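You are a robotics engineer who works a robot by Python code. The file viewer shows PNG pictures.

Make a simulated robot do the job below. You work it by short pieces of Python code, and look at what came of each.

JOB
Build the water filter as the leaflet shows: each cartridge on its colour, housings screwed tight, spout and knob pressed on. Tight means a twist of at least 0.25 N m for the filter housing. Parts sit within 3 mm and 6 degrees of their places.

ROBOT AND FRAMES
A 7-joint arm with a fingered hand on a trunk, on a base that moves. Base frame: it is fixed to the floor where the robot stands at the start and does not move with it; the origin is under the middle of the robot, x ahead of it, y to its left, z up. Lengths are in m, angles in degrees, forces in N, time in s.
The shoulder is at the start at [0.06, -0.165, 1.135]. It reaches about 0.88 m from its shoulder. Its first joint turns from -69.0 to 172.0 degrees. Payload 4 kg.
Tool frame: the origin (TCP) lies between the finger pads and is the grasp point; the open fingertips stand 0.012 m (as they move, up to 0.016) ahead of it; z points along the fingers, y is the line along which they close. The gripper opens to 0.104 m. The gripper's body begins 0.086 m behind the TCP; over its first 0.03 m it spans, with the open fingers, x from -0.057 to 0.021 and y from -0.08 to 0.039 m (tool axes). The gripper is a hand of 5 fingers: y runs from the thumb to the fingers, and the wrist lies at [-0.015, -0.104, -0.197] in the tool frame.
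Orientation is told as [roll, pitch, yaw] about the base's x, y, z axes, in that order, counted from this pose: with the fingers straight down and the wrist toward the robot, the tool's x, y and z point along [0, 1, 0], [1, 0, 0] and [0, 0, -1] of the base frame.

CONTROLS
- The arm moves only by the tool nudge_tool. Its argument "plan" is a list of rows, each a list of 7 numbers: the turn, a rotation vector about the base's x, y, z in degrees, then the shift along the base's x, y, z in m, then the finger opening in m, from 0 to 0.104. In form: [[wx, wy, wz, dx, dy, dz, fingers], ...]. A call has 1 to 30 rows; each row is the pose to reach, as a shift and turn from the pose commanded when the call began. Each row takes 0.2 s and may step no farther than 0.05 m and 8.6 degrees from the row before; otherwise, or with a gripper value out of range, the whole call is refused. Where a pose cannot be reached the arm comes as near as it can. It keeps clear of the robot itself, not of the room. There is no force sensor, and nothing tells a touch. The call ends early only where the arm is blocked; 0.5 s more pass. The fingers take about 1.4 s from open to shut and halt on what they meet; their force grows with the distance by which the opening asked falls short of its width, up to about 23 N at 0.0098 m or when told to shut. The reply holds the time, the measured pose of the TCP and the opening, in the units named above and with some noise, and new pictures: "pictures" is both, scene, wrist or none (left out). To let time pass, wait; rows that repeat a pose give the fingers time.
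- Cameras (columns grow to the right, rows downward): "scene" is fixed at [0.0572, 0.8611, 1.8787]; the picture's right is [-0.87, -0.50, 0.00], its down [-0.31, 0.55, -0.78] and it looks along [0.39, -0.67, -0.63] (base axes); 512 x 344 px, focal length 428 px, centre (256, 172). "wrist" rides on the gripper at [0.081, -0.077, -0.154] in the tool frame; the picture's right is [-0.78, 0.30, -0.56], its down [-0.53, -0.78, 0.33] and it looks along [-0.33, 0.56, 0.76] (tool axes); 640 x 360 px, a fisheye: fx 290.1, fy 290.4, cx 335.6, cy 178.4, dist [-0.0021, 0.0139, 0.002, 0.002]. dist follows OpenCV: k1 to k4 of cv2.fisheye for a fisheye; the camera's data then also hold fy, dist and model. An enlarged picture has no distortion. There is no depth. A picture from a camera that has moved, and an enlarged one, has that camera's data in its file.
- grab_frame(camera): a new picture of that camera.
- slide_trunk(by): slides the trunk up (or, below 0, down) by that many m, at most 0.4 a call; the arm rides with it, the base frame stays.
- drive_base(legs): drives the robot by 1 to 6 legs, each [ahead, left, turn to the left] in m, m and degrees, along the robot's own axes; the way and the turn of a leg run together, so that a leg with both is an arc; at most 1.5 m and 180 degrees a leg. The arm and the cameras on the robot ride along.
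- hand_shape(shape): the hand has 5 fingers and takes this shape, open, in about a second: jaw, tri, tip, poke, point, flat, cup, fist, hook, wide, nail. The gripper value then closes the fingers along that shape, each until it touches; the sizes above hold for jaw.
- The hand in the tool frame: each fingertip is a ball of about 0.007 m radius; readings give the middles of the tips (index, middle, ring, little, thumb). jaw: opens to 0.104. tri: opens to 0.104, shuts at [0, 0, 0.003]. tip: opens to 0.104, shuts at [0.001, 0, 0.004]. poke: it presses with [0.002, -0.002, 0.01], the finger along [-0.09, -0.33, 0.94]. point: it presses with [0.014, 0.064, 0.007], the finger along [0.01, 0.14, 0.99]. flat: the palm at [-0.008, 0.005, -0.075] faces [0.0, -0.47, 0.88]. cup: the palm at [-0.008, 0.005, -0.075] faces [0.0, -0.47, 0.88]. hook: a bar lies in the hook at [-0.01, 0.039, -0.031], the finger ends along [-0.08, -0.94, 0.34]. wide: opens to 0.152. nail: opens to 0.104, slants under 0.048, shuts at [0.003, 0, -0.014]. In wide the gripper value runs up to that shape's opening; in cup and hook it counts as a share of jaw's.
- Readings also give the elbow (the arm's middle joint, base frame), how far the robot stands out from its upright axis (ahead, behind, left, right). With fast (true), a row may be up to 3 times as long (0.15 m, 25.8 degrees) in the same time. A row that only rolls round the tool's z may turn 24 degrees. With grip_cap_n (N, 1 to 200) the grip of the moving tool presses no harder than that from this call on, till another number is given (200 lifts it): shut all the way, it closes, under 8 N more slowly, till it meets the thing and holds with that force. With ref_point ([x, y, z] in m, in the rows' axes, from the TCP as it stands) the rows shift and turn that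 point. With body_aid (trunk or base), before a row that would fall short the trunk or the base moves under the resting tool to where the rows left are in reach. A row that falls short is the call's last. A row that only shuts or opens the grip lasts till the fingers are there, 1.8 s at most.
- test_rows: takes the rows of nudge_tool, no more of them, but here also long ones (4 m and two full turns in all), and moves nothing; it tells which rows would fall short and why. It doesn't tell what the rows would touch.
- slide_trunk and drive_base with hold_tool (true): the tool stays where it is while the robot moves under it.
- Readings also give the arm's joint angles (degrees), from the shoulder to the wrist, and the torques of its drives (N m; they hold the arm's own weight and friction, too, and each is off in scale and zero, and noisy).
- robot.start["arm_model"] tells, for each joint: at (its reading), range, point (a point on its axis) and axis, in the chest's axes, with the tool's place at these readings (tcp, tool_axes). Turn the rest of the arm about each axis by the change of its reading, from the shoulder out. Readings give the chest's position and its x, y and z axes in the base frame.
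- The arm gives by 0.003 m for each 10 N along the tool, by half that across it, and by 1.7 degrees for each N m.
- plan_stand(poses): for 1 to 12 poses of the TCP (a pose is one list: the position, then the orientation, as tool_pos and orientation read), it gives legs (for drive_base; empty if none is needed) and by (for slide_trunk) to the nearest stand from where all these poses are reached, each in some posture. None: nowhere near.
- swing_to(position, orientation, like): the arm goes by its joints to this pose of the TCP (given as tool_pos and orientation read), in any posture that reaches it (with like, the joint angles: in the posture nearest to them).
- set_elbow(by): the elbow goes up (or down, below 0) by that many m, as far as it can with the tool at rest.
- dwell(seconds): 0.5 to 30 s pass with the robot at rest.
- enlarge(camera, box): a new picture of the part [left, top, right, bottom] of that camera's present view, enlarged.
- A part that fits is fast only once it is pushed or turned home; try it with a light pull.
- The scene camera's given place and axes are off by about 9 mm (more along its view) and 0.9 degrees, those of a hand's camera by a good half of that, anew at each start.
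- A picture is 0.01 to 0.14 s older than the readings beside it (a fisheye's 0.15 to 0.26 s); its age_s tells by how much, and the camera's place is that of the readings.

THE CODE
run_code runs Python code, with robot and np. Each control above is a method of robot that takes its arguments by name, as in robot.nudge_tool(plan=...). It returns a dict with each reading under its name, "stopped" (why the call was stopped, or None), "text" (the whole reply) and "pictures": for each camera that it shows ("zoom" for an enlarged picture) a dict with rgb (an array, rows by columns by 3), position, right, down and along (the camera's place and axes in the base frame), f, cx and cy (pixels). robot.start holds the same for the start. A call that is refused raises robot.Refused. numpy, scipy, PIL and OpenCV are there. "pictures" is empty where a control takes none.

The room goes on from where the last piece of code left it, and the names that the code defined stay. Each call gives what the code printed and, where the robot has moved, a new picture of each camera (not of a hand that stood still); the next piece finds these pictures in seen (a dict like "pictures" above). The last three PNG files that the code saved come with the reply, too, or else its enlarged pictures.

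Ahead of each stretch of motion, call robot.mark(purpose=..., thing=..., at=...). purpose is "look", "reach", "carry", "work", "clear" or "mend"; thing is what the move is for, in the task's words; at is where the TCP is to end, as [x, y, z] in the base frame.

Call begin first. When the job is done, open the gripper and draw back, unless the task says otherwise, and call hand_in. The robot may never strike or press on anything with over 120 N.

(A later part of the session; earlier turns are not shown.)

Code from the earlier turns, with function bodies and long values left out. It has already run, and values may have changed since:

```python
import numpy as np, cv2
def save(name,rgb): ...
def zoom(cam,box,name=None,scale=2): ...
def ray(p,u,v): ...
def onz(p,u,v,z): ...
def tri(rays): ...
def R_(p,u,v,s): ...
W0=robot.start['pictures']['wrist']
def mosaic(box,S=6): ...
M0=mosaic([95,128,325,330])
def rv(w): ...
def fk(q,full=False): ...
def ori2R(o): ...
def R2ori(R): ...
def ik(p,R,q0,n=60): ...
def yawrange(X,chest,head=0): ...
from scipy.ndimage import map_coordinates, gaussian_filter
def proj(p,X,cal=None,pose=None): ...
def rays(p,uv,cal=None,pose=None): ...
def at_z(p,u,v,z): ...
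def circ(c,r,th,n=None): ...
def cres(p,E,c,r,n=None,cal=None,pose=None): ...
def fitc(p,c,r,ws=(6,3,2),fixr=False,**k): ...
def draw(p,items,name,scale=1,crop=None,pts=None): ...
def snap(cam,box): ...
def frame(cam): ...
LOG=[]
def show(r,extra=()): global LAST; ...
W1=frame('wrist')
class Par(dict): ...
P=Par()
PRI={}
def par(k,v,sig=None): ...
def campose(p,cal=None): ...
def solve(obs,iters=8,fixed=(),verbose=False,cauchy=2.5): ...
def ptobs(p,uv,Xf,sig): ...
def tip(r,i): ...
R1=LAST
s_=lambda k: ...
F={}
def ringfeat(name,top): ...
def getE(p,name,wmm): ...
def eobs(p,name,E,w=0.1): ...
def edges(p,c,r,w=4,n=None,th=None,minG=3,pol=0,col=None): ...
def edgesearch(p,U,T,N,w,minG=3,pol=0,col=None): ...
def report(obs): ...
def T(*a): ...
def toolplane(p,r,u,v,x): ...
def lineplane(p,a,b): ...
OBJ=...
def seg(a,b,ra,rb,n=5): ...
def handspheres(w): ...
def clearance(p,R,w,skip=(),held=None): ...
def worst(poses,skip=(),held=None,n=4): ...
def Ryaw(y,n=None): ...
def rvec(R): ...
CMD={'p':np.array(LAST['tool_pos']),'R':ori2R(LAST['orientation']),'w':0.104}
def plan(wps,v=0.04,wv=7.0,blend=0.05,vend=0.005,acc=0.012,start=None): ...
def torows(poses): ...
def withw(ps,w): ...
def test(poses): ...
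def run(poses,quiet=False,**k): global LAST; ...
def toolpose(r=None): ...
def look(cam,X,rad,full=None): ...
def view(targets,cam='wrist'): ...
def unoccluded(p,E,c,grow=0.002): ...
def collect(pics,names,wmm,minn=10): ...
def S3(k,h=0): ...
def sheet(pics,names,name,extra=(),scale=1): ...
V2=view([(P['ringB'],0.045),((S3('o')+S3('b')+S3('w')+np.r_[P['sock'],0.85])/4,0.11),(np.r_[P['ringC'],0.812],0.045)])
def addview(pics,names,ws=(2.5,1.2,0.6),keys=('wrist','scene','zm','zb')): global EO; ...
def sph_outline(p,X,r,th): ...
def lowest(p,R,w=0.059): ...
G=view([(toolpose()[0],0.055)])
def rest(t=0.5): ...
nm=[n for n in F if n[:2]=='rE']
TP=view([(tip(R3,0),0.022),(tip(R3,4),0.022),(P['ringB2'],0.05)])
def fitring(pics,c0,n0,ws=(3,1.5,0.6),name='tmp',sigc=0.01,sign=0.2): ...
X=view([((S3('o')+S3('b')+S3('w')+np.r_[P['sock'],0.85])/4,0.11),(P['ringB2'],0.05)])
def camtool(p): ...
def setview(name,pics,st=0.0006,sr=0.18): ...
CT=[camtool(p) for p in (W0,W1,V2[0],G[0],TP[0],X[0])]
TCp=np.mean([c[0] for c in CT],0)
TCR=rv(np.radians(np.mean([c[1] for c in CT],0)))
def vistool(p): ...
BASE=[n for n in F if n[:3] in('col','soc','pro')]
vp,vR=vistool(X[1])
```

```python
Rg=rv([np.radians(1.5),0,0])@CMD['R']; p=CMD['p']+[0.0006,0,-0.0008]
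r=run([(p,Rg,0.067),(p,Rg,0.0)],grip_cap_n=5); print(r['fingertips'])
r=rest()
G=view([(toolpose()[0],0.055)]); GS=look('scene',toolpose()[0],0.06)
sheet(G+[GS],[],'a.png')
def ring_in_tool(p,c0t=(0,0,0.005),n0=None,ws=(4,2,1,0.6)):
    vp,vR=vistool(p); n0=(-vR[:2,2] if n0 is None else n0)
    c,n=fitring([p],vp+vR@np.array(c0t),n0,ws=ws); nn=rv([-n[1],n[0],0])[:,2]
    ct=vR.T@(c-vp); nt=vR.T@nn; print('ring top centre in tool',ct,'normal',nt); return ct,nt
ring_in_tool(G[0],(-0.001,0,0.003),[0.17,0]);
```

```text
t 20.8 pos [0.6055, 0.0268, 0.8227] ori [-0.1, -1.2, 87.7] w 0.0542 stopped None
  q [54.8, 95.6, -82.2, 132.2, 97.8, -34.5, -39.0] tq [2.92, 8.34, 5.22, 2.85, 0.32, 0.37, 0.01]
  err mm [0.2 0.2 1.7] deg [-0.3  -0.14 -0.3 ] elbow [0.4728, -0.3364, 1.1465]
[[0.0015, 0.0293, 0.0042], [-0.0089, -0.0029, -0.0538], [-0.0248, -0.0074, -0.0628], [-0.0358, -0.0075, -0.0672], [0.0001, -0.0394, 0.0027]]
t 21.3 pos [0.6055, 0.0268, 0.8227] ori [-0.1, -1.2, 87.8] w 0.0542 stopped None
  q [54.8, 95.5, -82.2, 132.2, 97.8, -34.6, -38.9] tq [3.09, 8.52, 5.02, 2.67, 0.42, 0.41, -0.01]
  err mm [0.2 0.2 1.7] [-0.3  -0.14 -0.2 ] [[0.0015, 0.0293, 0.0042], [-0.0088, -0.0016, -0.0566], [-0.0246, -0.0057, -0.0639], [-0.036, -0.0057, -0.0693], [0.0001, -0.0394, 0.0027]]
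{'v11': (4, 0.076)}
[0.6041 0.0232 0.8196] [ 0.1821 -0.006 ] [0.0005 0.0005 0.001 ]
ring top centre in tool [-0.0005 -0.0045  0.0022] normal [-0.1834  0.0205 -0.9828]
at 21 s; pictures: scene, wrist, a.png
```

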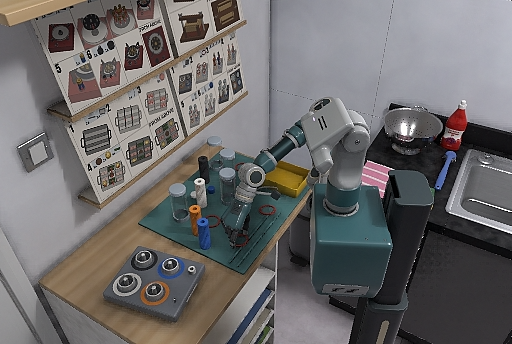

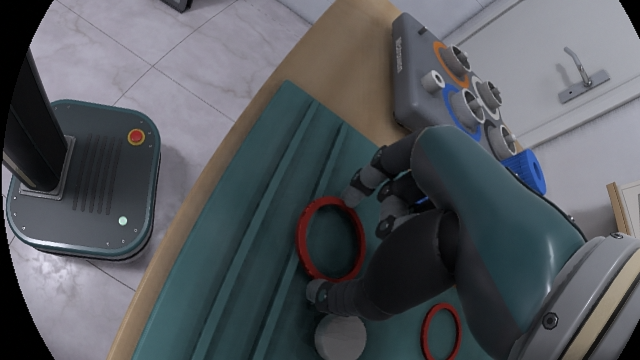

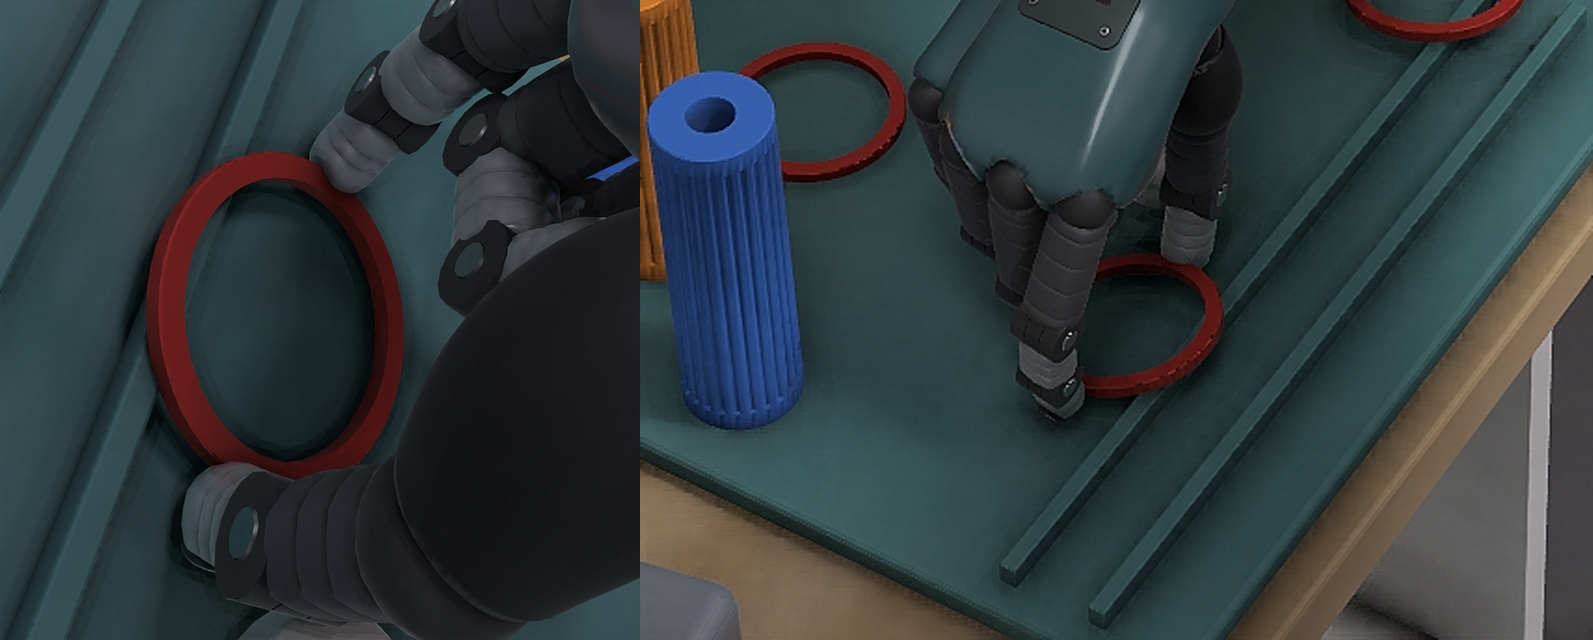

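```python
robot.mark(purpose='carry',thing='O-ring',at=[float(P['So'][0]),float(P['So'][1]),0.855])
ps=withw(plan([(CMD['p']+[0,0,0.03],CMD['R'])],v=0.01,acc=0.002,vend=0.005),0.0); print(len(ps))
r=run(ps); print(r['fingertips'])
G=view([(toolpose()[0],0.055)]); GS=look('scene',toolpose()[0],0.06)
sheet(G+[GS],[],'a.png')
ct,nt=ring_in_tool(G[0],(-0.0005,-0.003,0.002),[0.18,0]);
```

```text
6
t 23.1 pos [0.6052, 0.027, 0.8511] ori [-0.1, -1.4, 87.7] w 0.0544 stopped None
  q [62.8, 97.6, -84.2, 134.0, 101.0, -39.2, -38.3] tq [3.65, 6.84, 6.18, 1.64, 0.57, 0.45, -0.07]
  err mm [-0.1  0.4  0.1] deg [-0.1  -0.15 -0.3 ] elbow [0.4612, -0.3425, 1.149]
[[0.0017, 0.0318, 0.0047], [-0.0088, -0.0016, -0.0566], [-0.0246, -0.0057, -0.0639], [-0.036, -0.0057, -0.0693], [0.0001, -0.0381, 0.0026]]
{'v12': (4, 0.076)}
[0.6053 0.0235 0.8507] [ 0.1771 -0.0114] [0.0005 0.0006 0.0011]
ring top centre in tool [-0.0001 -0.0041  0.0021] normal [-0.1794  0.0189 -0.9836]
at 23 s; pictures: scene, wrist, a.png
```

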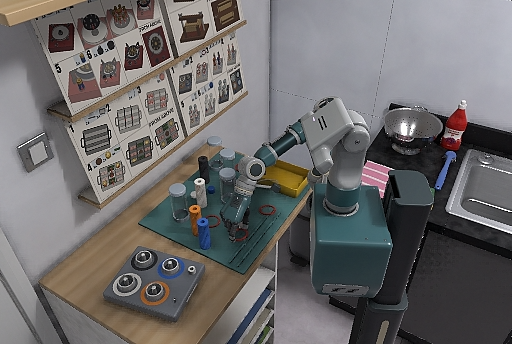

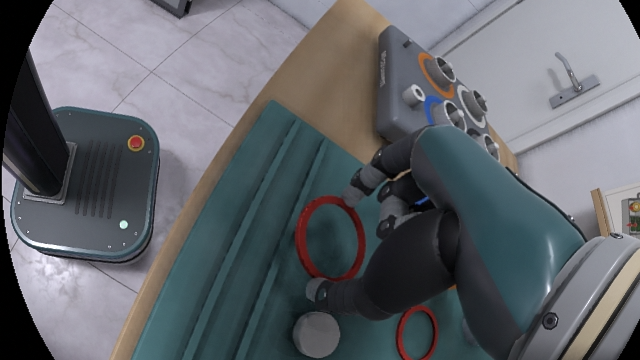

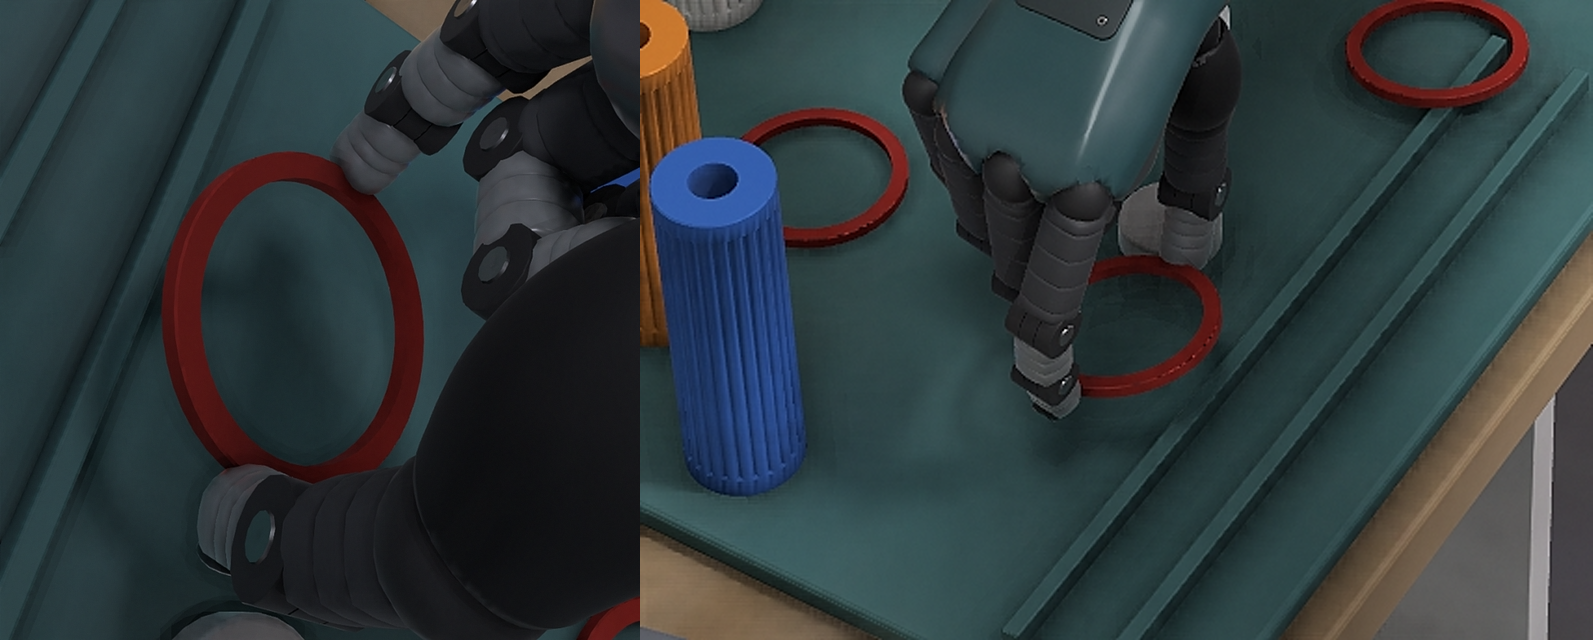

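```python
def align(a,b):
    a=a/np.linalg.norm(a); b=np.array(b,float)/np.linalg.norm(b); c=np.cross(a,b); s=np.linalg.norm(c)
    return np.eye(3) if s<1e-9 else rv(c/s*np.arctan2(s,a@b))
def levelR(yaw,nt):
    R=Ryaw(yaw); return align(R@nt,[0,0,1])@R
for k in 'kbwo': OBJ['car'+k][:2]=P['C'+k]; OBJ['col'+k][:2]=P['S'+k]
def ringsph(ct,nt):
    return np.c_[circ([0,0,0],0.027,np.linspace(0,6.28,16))@align(np.array([0,0,1.]),nt).T+ct,np.full(16,0.003)]
Rp=levelR(55,nt); ph=S3('w',s_('hcol')+0.0034+0.005)-Rp@ct
ps=withw(plan([(np.array([0.60,0.10,0.93]),levelR(80,nt*[.4,1,1])),(np.array([0.68,0.27,0.93]),levelR(62,nt)),(ph+[0,0,0.04],Rp),(ph,Rp)],blend=[0.08,0.08,0.03],v=0.035),0.0)
ps+=[ps[-1]]*2
print(worst([(p,R,0.056) for p,R,w in ps],held=ringsph(ct,nt),skip=['colw'])); test(ps)
```

```text
[('carb', (0.0251, 1, 42)), ('cap2', (0.0271, 0, 20)), ('colo', (0.039, 16, 76)), ('colk', (0.0425, 16, 80))]
19 rows: every row is in reach
fingertips at the last pose, as now bent (base frame): [[0.812, 0.38, 0.866], [0.791, 0.353, 0.927], [0.801, 0.341, 0.937], [0.809, 0.335, 0.944], [0.773, 0.323, 0.866]]
at 23 s; pictures: scene, wrist
```

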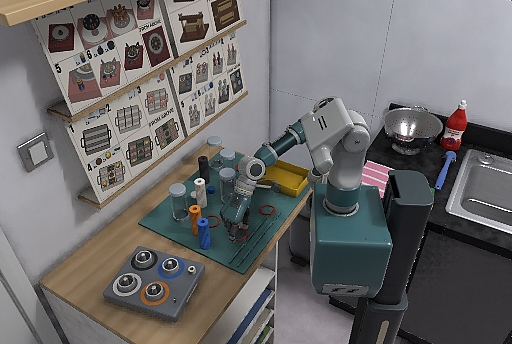

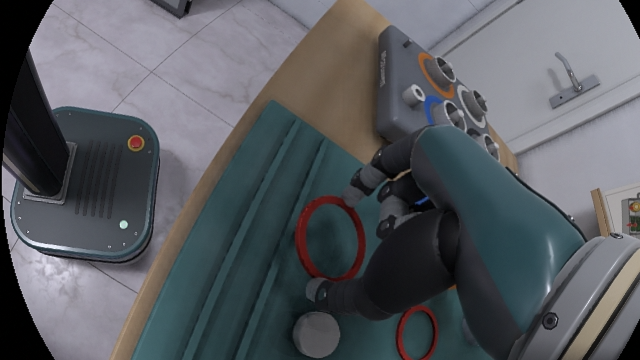

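```python
robot.mark(purpose='carry',thing='O-ring',at=list(map(float,ph-[0,0,0.016])))
r=run(ps); print(r['fingertips'])
G=view([(toolpose()[0],0.05),(S3('o',.01),0.05),(S3('b',.01),0.05),(S3('k',.01),0.05)]); GS=look('scene',toolpose()[0]-[0,0,0.01],0.06)
sheet(G[:3],BASE,'a.png'); sheet([GS],BASE,'b.png',scale=1.5)
```

```text
t 27.6 pos [0.7946, 0.3547, 0.869] ori [-10.3, -1.2, 55.1] w 0.0544 stopped None
  q [73.6, 29.8, -78.9, 92.0, 47.1, -65.3, 32.4] tq [14.28, 0.6, 8.13, 2.94, -0.52, 0.46, -0.06]
  err mm [-0.1  0.9  0.4] deg [ 0.12 -0.04  0.  ] elbow [0.667, -0.0391, 1.0518]
[[0.0017, 0.0318, 0.0047], [-0.0088, -0.0016, -0.0566], [-0.0246, -0.0057, -0.0639], [-0.036, -0.0057, -0.0693], [0.0001, -0.0381, 0.0026]]
at 28 s; pictures: scene, wrist, a.png, b.png
```

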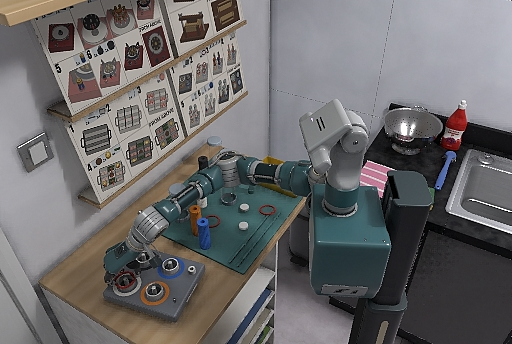

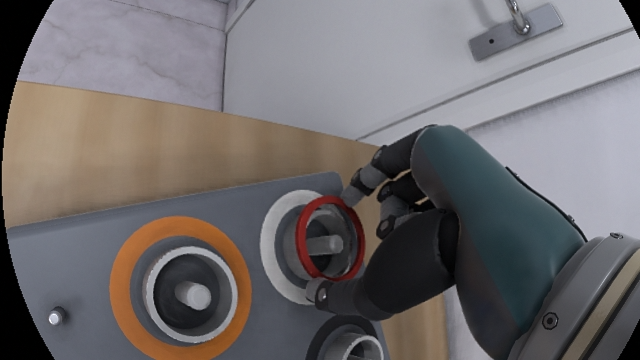

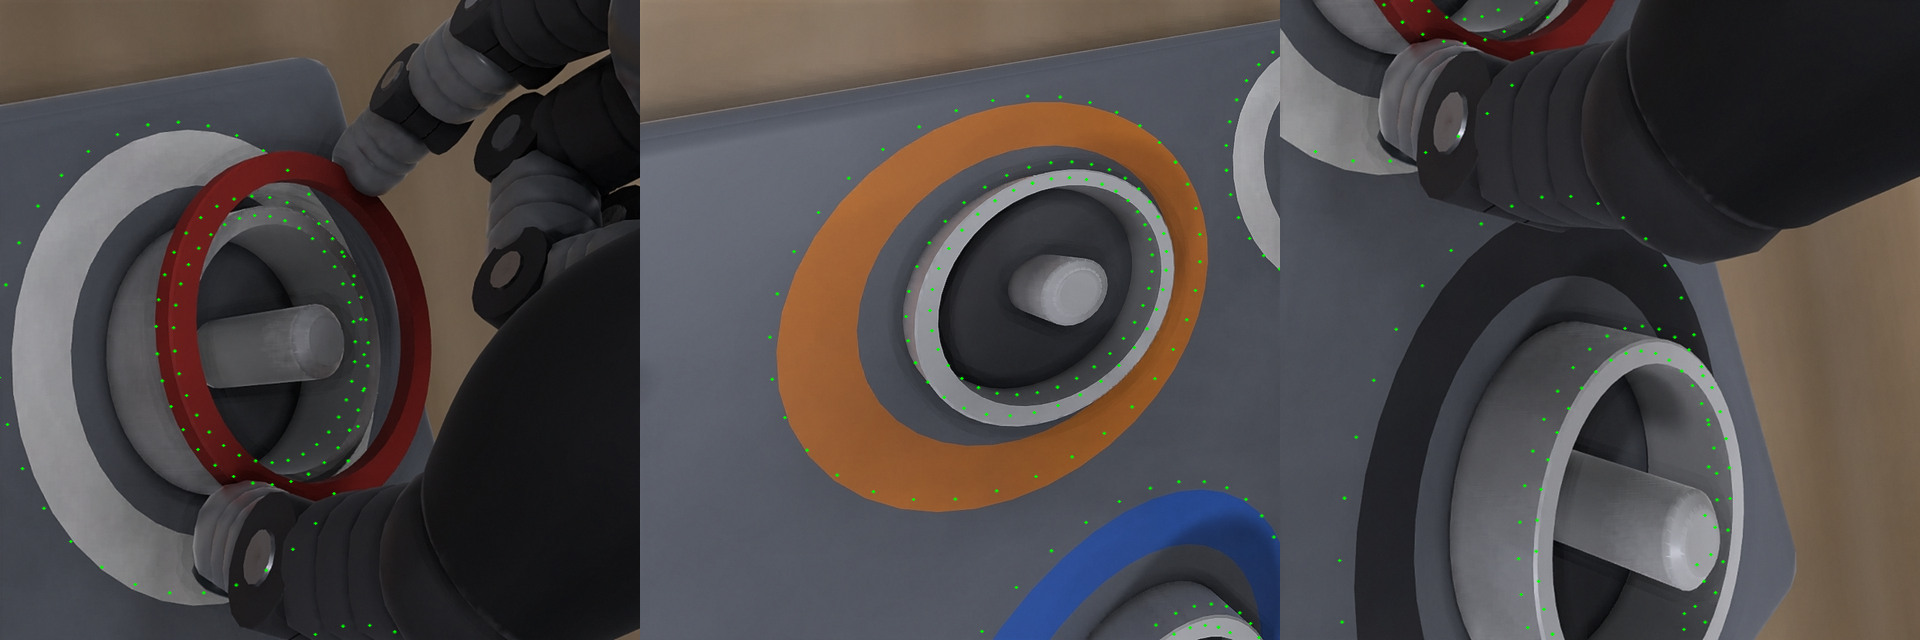

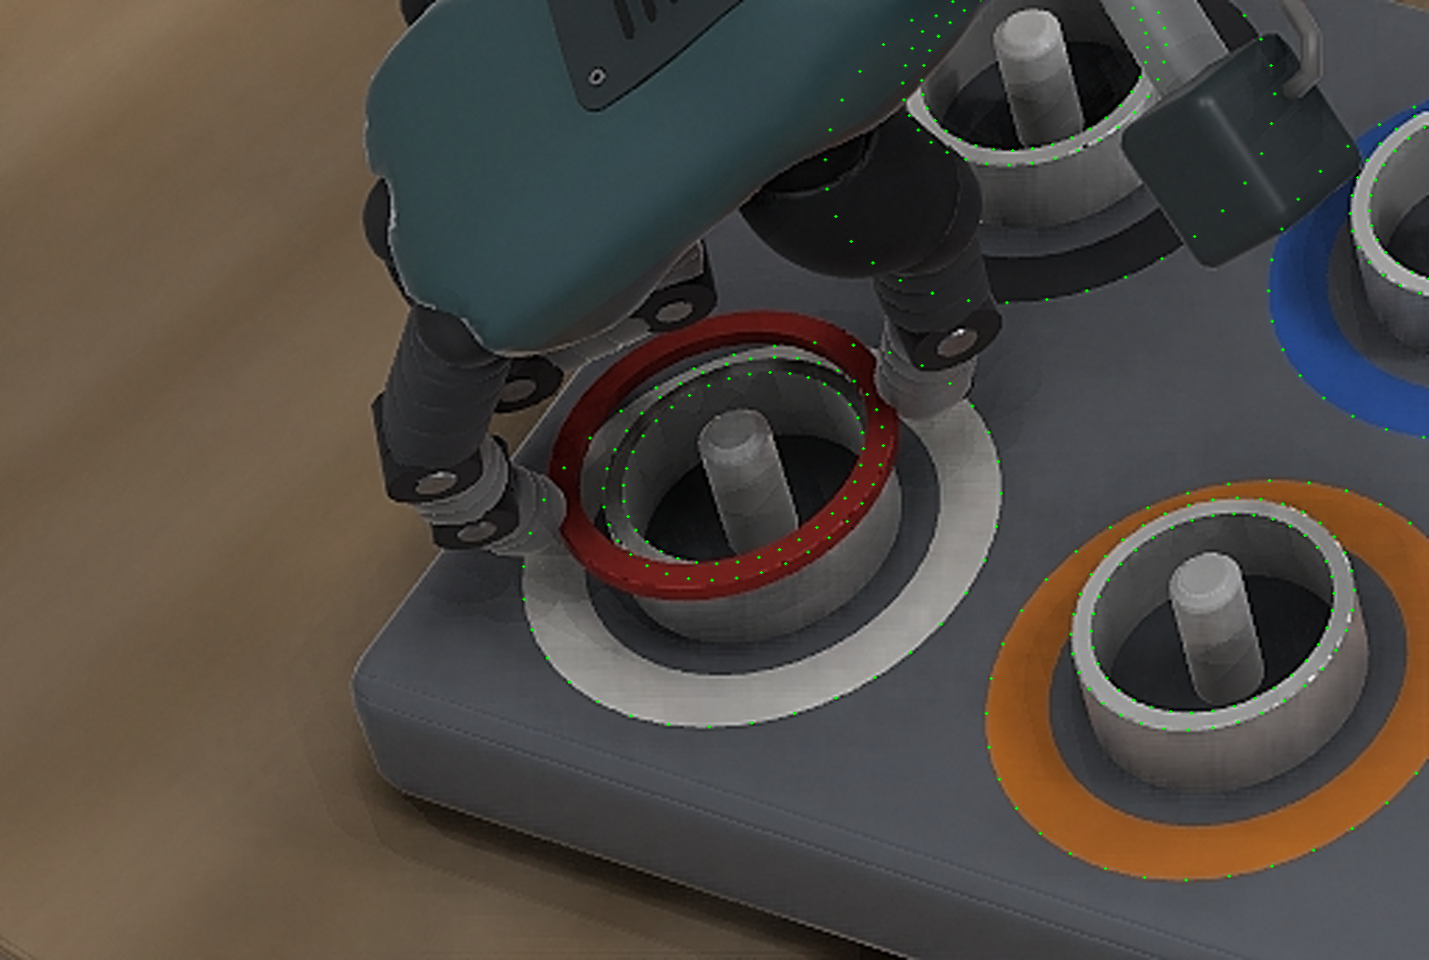

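```python
for k in list(P):
    if k[0]=='v' and k[1:].isdigit(): PRI[k]=(np.zeros(6),np.array([.001]*3+[np.radians(0.2)]*3))
def setview(name,pics,st=0.001,sr=0.2):
    if name not in P: par(name,np.zeros(6),[st]*3+[np.radians(sr)]*3)
    for p in pics: p['view']=name
for k in 'kbwo': F['pri'+k]=(lambda k=k:(np.r_[P['S'+k],s_('zb')],s_('Rpi'),None),dict(side='near',half=95))
def locate(pics,names,ws=(3,1.5,0.7,0.4)):
    v=pics[0]['view']
    for w in ws:
        N=collect(pics,names,w); sd=solve(N,fixed=[k for k in P if k!=v],cauchy=1.5,iters=6)
    report(N); print(v,P[v],sd[v]); return N
nmz=['coloo','colio','proo','prio','prow','priw','colok','colik','prok','prob','colob','colib']
N=locate(G,[n for n in nmz if n[:3]!='pri'])
N=collect(G+[M0],[n for n in F if n[:3]=='pri'],1.5); solve(N,fixed=[k for k in P if k!='Rpi']); print(P['Rpi'])
sd=addview(G,nmz,ws=(0.5,),keys=('wrist','scene','zm','zb','Sw','So','Sb','Sk','hcol','Rco','Rci','Rpo','Rpi'))
vp,vR=vistool(G[0]); print(vp,R2ori(vR))
c,n=fitring([G[0]],vp+vR@ct,[0,0]); c,n=fitring([G[0],GS],c,n,ws=(1.5,0.6)); print('offset mm',(c[:2]-P['Sw'])*1000,'bottom above rim',c[2]-0.0034-s_('zb')-s_('hcol'),'in tool',vR.T@(c-vp))
sheet(G[:2]+[GS],BASE+['tmpof','tmpin'],'a.png')
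```

```text
{'v13': (9, 0.069)}
v13 [-0.001   0.0019 -0.0017 -0.0003  0.0006  0.0005] [0.0002 0.0002 0.0002 0.0014 0.0015 0.0006]
[0.0304]
{'s': (42, 0.115), 'v0': (40, 0.119), 'v1': (66, 0.101), 'v2': (17, 0.087), 'v7': (13, 0.099), 'v10': (13, 0.093), 'v13': (13, 0.048)}
wrist [-0.0018 -0.0018  0.0042 -0.004  -0.0049 -0.0015] [0.0008 0.001  0.001  0.0017 0.0016 0.0018]
scene [-0.0022 -0.0092  0.0208  0.0151  0.0025  0.014 ] [0.0023 0.0011 0.002  0.0006 0.0016 0.0011]
zm [0.812] [0.0013]
zb [0.8416] [0.0013]
Sw [0.7925 0.3493] [0.0013 0.0011]
So [0.701  0.3333] [0.0012 0.001 ]
Sb [0.7175 0.2389] [0.0011 0.001 ]
Sk [0.809  0.2548] [0.0012 0.0011]
hcol [0.0175] [0.0001]
Rco [0.0237] [0.0001]
Rci [0.0204] [0.]
Rpo [0.0409] [0.0001]
Rpi [0.0304] [0.0001]
v13 [-0.0005  0.0006 -0.0011 -0.0004  0.0007  0.0008] [0.0008 0.0008 0.0005 0.002  0.0019 0.0017]
[0.7949 0.3549 0.8692] [-10.2711  -1.1934  55.1264]
{'v13': (4, 0.056)}
[0.7925 0.3516 0.8669] [0.0023 0.0008] [0.0009 0.0001 0.001 ]
{'v13': (4, 0.057), 's': (4, 0.341)}
[0.7928 0.3516 0.8668] [0.0017 0.0054] [0.0003 0.0001 0.0003]
offset mm [0.2294 2.3843] bottom above rim 0.004313324064799694 in tool [ 0.0003 -0.0039  0.0023]
at 28 s; pictures: none, as the robot has not moved
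```

```python
def baseview(k,extra=()):
    oth=[j for j in 'kbwo' if j!=k]
    G=view([(S3(k,0.018),0.05)]+[(S3(j,.01),0.05) for j in oth]+list(extra)); return G
LOCN=[n for n in F if n[:3] in('col','pro','pri')]
def ringcheck(k,ct,name='a.png'):
    G=baseview(k); GS=look('scene',S3(k,0.02),0.05)
    locate(G,[n for n in LOCN if n[:3]!='col' or n[-1]!=k]); vp,vR=vistool(G[0])
    c,n=fitring([G[0]],vp+vR@ct,[0,0]); c,n=fitring([G[0],GS],c,n,ws=(1.0,0.6))
    print('offset mm',(c[:2]-P['S'+k])*1000,'bottom above rim',c[2]-0.0034-s_('zb')-s_('hcol'),'in tool',vR.T@(c-vp),'true-cmd',(vp-CMD['p'])*1000)
    sheet(G[:1]+[GS],BASE+['tmpof','tmpin'],name); return c,n
p=CMD['p']+[-0.0002,-0.0024,-0.0028]
r=run([(CMD['p']+[-0.0002,-0.002,-0.001],CMD['R'],0.0)]+[(p,CMD['R'],0.0)]*3)
c,n=ringcheck('w',ct)
```

```text
t 28.5 pos [0.7942, 0.3529, 0.8655] ori [-10.3, -1.2, 55.1] w 0.0544 stopped None
  q [73.3, 30.1, -79.0, 92.4, 46.8, -65.1, 32.6] tq [13.89, -0.61, 8.0, 2.32, -0.6, 0.44, -0.03]
  err mm [-0.3  1.5 -0.3] deg [ 0.12 -0.04  0.  ] elbow [0.666, -0.0444, 1.0509]
{'v14': (14, 0.044)}
v14 [ 0.0016 -0.0007 -0.0002  0.0002 -0.0005  0.0017] [0.0002 0.0002 0.0002 0.0012 0.0013 0.0005]
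{'v14': (4, 0.072)}
[0.7922 0.3484 0.865 ] [0.0023 0.0027] [0.0009 0.0002 0.0011]
{'v14': (4, 0.065), 's': (3, 0.141)}
[0.7937 0.3487 0.8631] [-0.0143 -0.0039] [0.0003 0.0001 0.0003]
offset mm [ 1.2063 -0.5443] bottom above rim 0.0006147362884279181 in tool [-0.0002 -0.0032  0.0039] true-cmd [0.329  0.3477 1.1085]
at 29 s; pictures: scene, wrist, a.png
```

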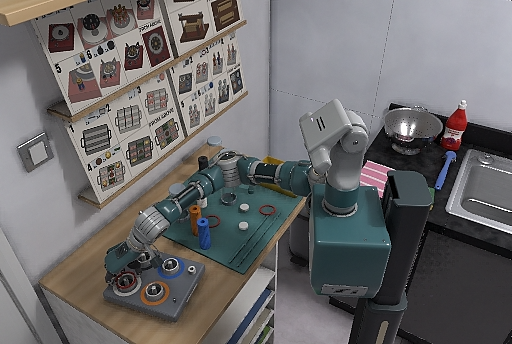

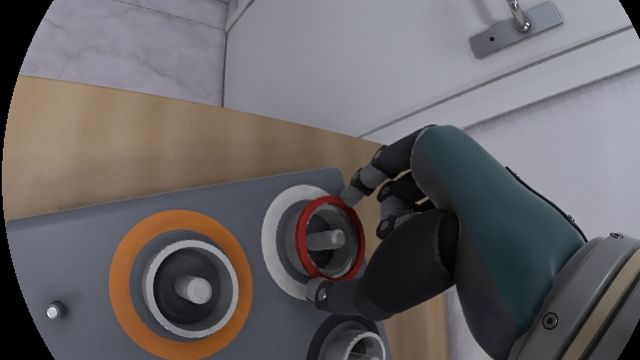

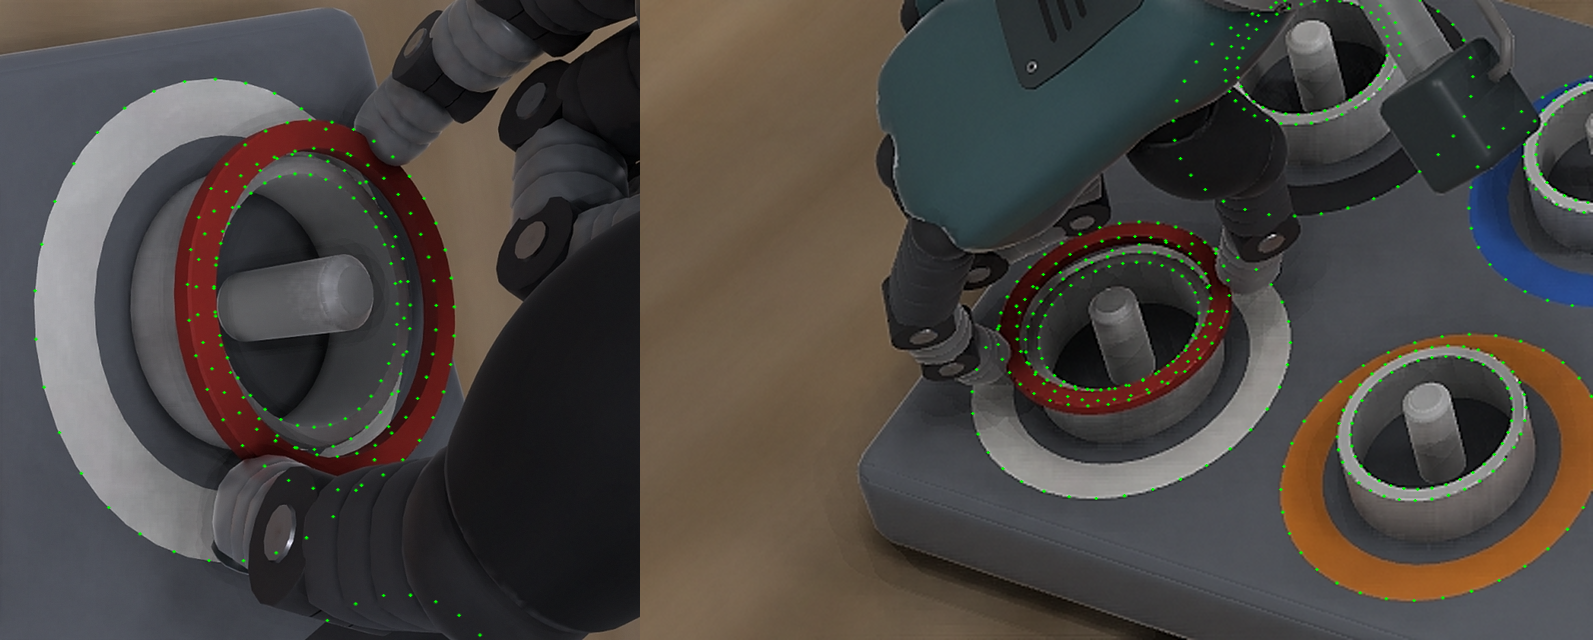

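```python
rest(0.7); c,n=ringcheck('w',ct)
```

```text
t 29.2 pos [0.7941, 0.353, 0.8657] ori [-10.3, -1.2, 55.1] w 0.0544 stopped None
  q [73.3, 30.1, -79.0, 92.4, 46.8, -65.1, 32.6] tq [14.16, -0.15, 7.93, 2.6, -0.6, 0.44, -0.03]
  err mm [-0.4  1.6 -0.1] [ 0.12 -0.04  0.  ] [[0.0017, 0.0318, 0.0047], [-0.0088, -0.0016, -0.0566], [-0.0246, -0.0057, -0.0639], [-0.036, -0.0057, -0.0693], [0.0001, -0.0381, 0.0026]]
{'v15': (15, 0.043)}
v15 [ 0.0017 -0.0007 -0.0004 -0.0001 -0.      0.0018] [0.0002 0.0002 0.0002 0.0011 0.0013 0.0005]
{'v15': (2, 0.028)}
[0.7888 0.3481 0.8699] [-0.0283  0.0537] [0.0017 0.0003 0.0027]
{'v15': (2, 0.08), 's': (4, 0.34)}
[0.7912 0.3485 0.8668] [-0.0352  0.0333] [0.0006 0.0001 0.0007]
offset mm [-1.2996 -0.7059] bottom above rim 0.004327304246727136 in tool [ 0.0009 -0.0048 -0.0003] true-cmd [0.2657 0.5344 0.9067]
at 29 s; pictures: scene, wrist, a.png
```

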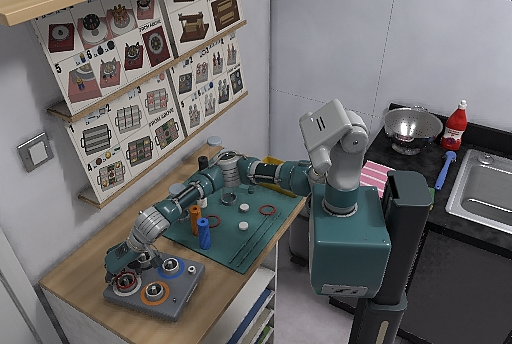

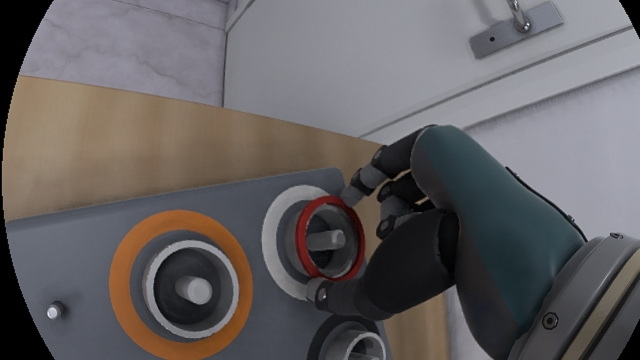

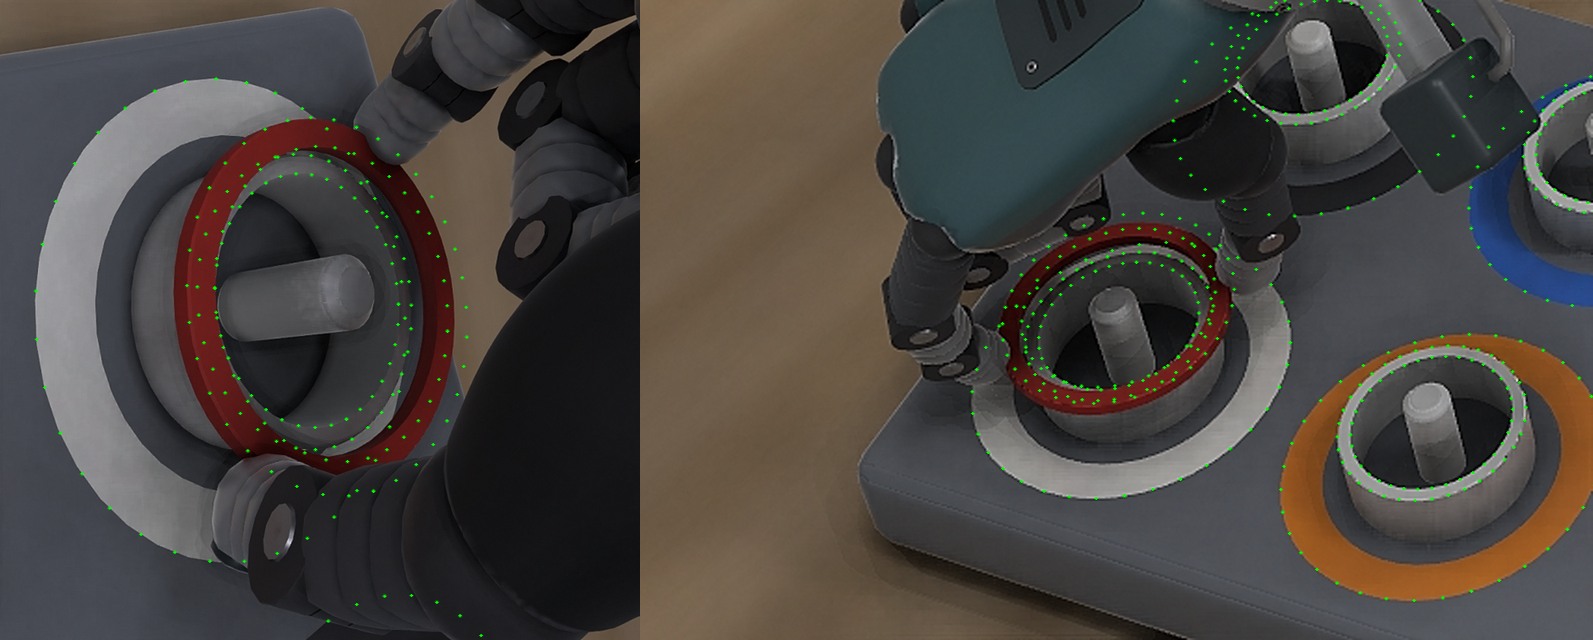

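```python
def redpic(p):
    q={k:v for k,v in p.items() if k!='_g'}; a=gaussian_filter(p['rgb'].astype(np.float32),(0.6,0.6,0))
    red=(a[...,0]-np.maximum(a[...,1],a[...,2])*1.0)/(a[...,0]+a[...,1]+12)
    red=np.clip((red-0.12)/0.25,0,1)*100
    q['_g']=gaussian_filter(np.stack([red,0*red,0*red],-1),(0.8,0.8,0)); return q
def unoccluded(p,E,c,grow=-0.0005):
    if 'tool' not in p or len(E)==0: return E
    tp,tR,w=p['tool']; S=handspheres(w)
    if p['cam']=='wrist': S=S[:-9]
    if LAST['shape'] in('tip','nail'):
        S=S[np.r_[0:10,20:len(S)]]; S[:10,0]-=np.r_[np.linspace(.008,.004,5),np.linspace(.004,0,5)]
    X=S[:,:3]@tR.T+tp; o,d=rays(p,E); Y=X-o; t=d@Y.T; dist2=(Y**2).sum(1)[None]-t**2
    hit=(dist2<(S[:,3]+grow)**2)&(t>0)&(t<np.linalg.norm(c-o)+0.02)
    return E[~hit.any(1)]
def fitring(pics,c0,n0,ws=(3,1.5,0.6),name='tmp',sigc=0.003,sign=0.1):
    par(name,c0,sigc); par(name+'n',n0,sign); ringfeat(name,lambda:(P[name],P[name+'n'])); nm=[name+s for s in('of','on','if','in')]
    pics=[redpic(p) for p in pics]
    for w in ws:
        N=collect(pics,nm,w,4); sd=solve(N,fixed=[k for k in P if k not in(name,name+'n')],cauchy=2.5)
    print([len(f.E) for f in N],end=' '); report(N); print(P[name],P[name+'n'],sd[name]); return P[name].copy(),P[name+'n'].copy()
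def ringcheck(k,ct,name='a.png'):
    global G,GS
    G=baseview(k); GS=look('scene',S3(k,0.02),0.05)
    locate(G,[n for n in LOCN if n[:3]!='col' or n[-1]!=k]); vp,vR=vistool(G[0])
    c,n=fitring([G[0]],vp+vR@ct,[0,0],ws=(2,1,0.6)); c,n=fitring([G[0],GS],c,n,ws=(1.0,0.6))
    print('offset mm',(c[:2]-P['S'+k])*1000,'bottom above rim',c[2]-0.0034-s_('zb')-s_('hcol'),'in tool',vR.T@(c-vp),'true-cmd',(vp-CMD['p'])*1000)
    sheet(G[:1]+[GS],['tmpof','tmpin','tmpon','tmpif'],name); return c,n
c,n=ringcheck('w',ct)
```

```text
{'v16': (14, 0.042)}
v16 [ 0.0017 -0.0007 -0.0004 -0.     -0.0002  0.0018] [0.0002 0.0002 0.0002 0.0011 0.0013 0.0005]
[17, 22, 20, 22] {'v16': (4, 0.11)}
[0.7926 0.3487 0.8642] [0.0004 0.0052] [0.0007 0.0001 0.0008]
[17, 22, 20, 23, 21, 28, 25, 28] {'v16': (4, 0.1), 's': (4, 0.172)}
[0.7933 0.3489 0.8634] [-0.0063  0.0054] [0.0002 0.0001 0.0002]
offset mm [ 0.809  -0.3882] bottom above rim 0.0009205129191144565 in tool [-0.     -0.0034  0.0033] true-cmd [0.2662 0.5329 0.9055]
at 29 s; pictures: a.png
```

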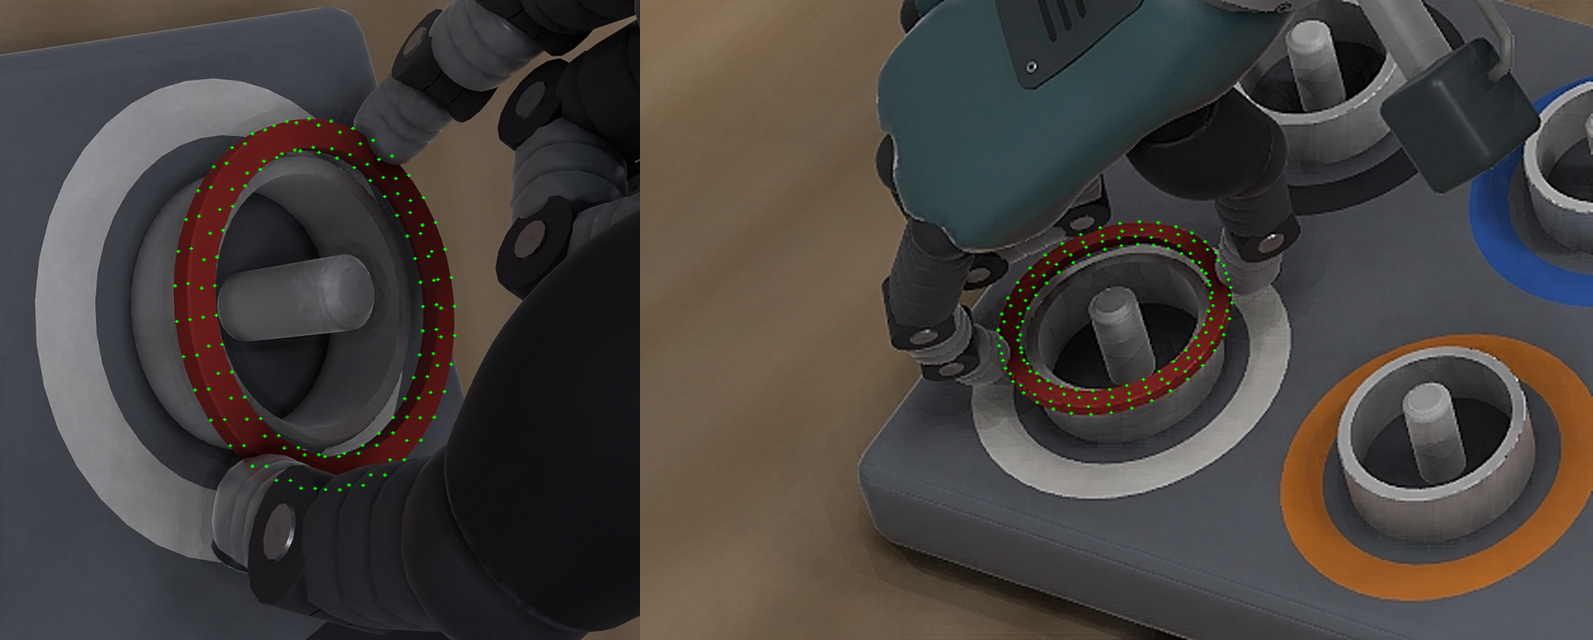

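```python
p0=CMD['p']+[-0.0006,0.0004,0]
r=run([(p0+[0,0,-d],CMD['R'],0.0) for d in (0.0003,0.0015,0.003,0.0055,0.0085,0.0105,0.0112)]); print(r['fingertips'])
c,n=ringcheck('w',ct)
```

```text
t 30.7 pos [0.7932, 0.3524, 0.856] ori [-10.3, -1.2, 55.1] w 0.0544 stopped None
  q [72.3, 29.9, -79.3, 92.0, 45.8, -64.2, 32.8] tq [13.76, -0.35, 7.74, 2.51, -0.74, 0.5, 0.01]
  err mm [-0.7  0.6  1.4] deg [ 0.12 -0.04  0.  ] elbow [0.666, -0.041, 1.044]
[[0.0017, 0.0318, 0.0047], [-0.0088, -0.0016, -0.0566], [-0.0246, -0.0057, -0.0639], [-0.036, -0.0057, -0.0693], [0.0001, -0.0381, 0.0026]]
{'v17': (14, 0.043)}
v17 [ 0.0025 -0.0008  0.001   0.0004 -0.0018  0.0009] [0.0002 0.0002 0.0002 0.0011 0.0013 0.0005]
[15, 22, 23] {'v17': (3, 0.086)}
[0.7918 0.3488 0.8559] [0.0084 0.0079] [0.0008 0.0001 0.0009]
[15, 22, 23, 13, 6, 10] {'v17': (3, 0.094), 's': (3, 0.386)}
[0.7916 0.3488 0.8561] [0.0102 0.0076] [0.0004 0.0001 0.0005]
offset mm [-0.9425 -0.4561] bottom above rim -0.006385379069203091 in tool [ 0.0008 -0.0045  0.0015] true-cmd [0.6959 0.3989 3.1261]
at 31 s; pictures: scene, wrist, a.png
```

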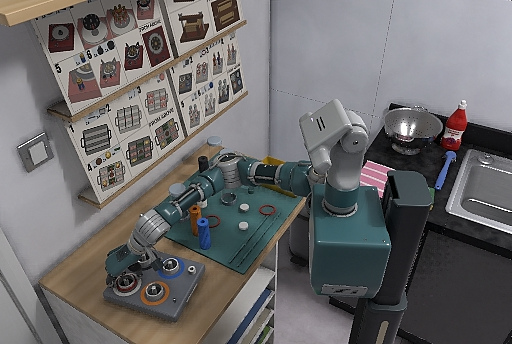

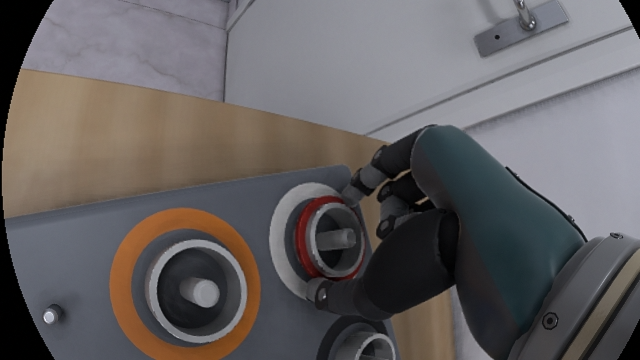

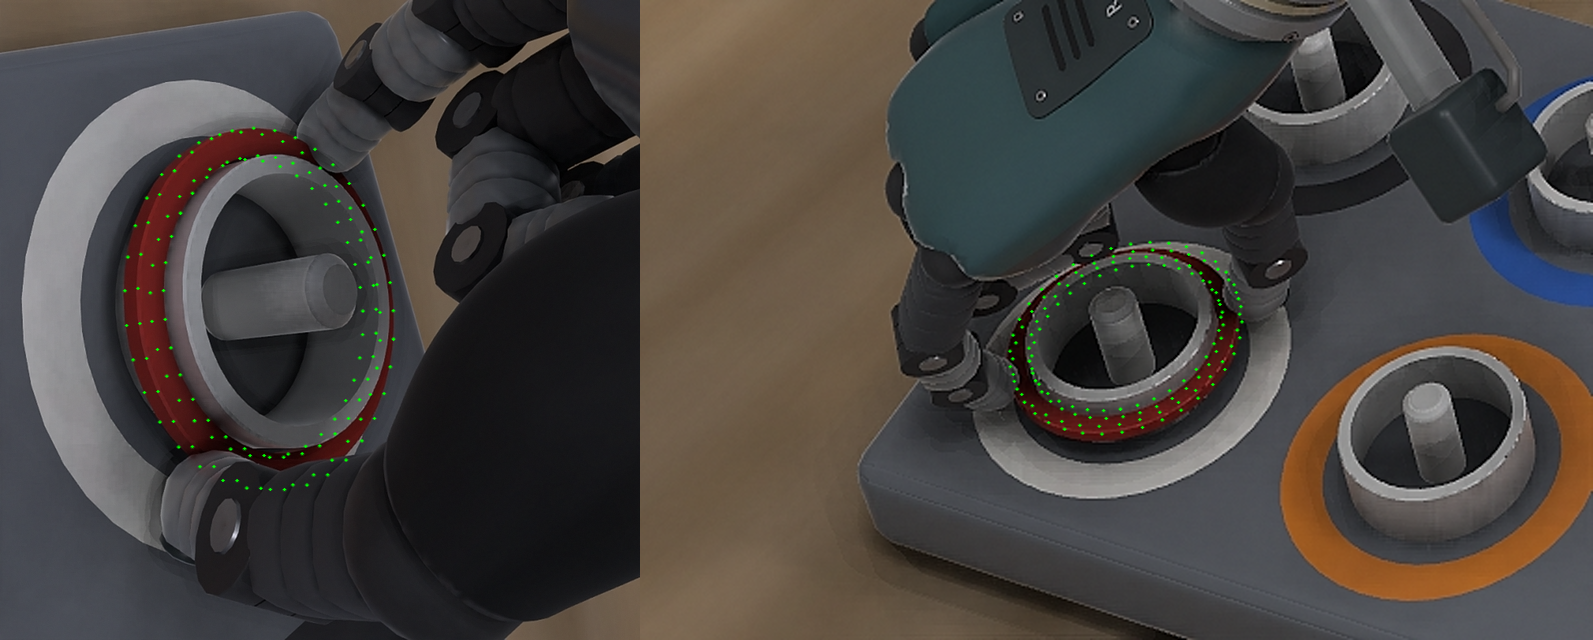

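```python
p0=CMD['p']+[0,0,-0.0035]
r=run([(p0+[0,0,0.0015],CMD['R'],0.0),(p0,CMD['R'],0.0)],quiet=True)
robot.mark(purpose='clear',thing='O-ring',at=list(map(float,p0+[0,0,0.04])))
r=run([(p0,CMD['R'],0.068)]+withw(plan([(p0+[0,0,0.04],CMD['R'])],v=0.02,acc=0.008,vend=0.01),0.068))
GS=look('scene',S3('w',0.02),0.05); G=view([(S3('w',0.01),0.05)]); sheet(G+[GS],[],'a.png')
cA=P['ringA'].copy(); nA=P['ringnA'].copy(); print(cA,nA,s_('zm'))
for yaw in (30,39,48,55):
    for roll in (0,-8,-15):
        R=Ryaw(yaw); R=R@rv([0,np.radians(roll),0])
        print(yaw,roll,R2ori(R),worst([(np.r_[cA[:2],0.823]-R[:,2]*h,R,0.068) for h in (0,0.02,0.04,0.06,0.08,0.1)],n=2))
```

```text
t 33.6 pos [0.7924, 0.3542, 0.8928] ori [-10.3, -1.3, 55.1] w 0.0729 stopped None
  q [76.0, 30.1, -78.4, 93.2, 49.4, -67.2, 32.2] tq [14.11, -0.58, 7.9, 1.85, -0.66, 0.44, -0.03]
  err mm [-1.5  2.4  1.7] deg [ 0.2  -0.09  0.  ] elbow [0.6695, -0.0402, 1.0666]
[ 0.5937 -0.1521  0.8195] [ 0.0939 -0.1162] 0.81200549539555
30 0 [ 0.  0. 30.] [('spout4', (0.0109, 0, 55)), ('cap1', (0.0154, 0, 11))]
30 -8 [-8.  0. 30.] [('cap1', (0.0154, 0, 11)), ('spout4', (0.0228, 0, 39))]
30 -15 [-15.   0.  30.] [('cap1', (0.0155, 0, 11)), ('spout4', (0.0289, 0, 39))]
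39 0 [ 0.  0. 39.] [('spout4', (0.0113, 0, 55)), ('cap1', (0.0144, 0, 11))]
39 -8 [-8.  0. 39.] [('cap1', (0.0148, 0, 11)), ('spout4', (0.0239, 0, 39))]
39 -15 [-15.   0.  39.] [('cap1', (0.0153, 0, 11)), ('spout4', (0.0299, 0, 39))]
48 0 [ 0.  0. 48.] [('spout4', (0.0096, 0, 56)), ('cap1', (0.0157, 0, 11))]
48 -8 [-8.  0. 48.] [('cap1', (0.0165, 0, 11)), ('spout4', (0.0255, 0, 56))]
48 -15 [-15.   0.  48.] [('cap1', (0.0173, 0, 11)), ('spout4', (0.0321, 0, 39))]
55 0 [ 0.  0. 55.] [('spout4', (0.0074, 0, 56)), ('cap1', (0.0183, 0, 11))]
55 -8 [-8.  0. 55.] [('cap1', (0.0192, 0, 11)), ('spout4', (0.0233, 0, 56))]
55 -15 [-15.   0.  55.] [('cap1', (0.0202, 0, 11)), ('spout4', (0.0335, 0, 38))]
at 34 s; pictures: scene, wrist, a.png
```

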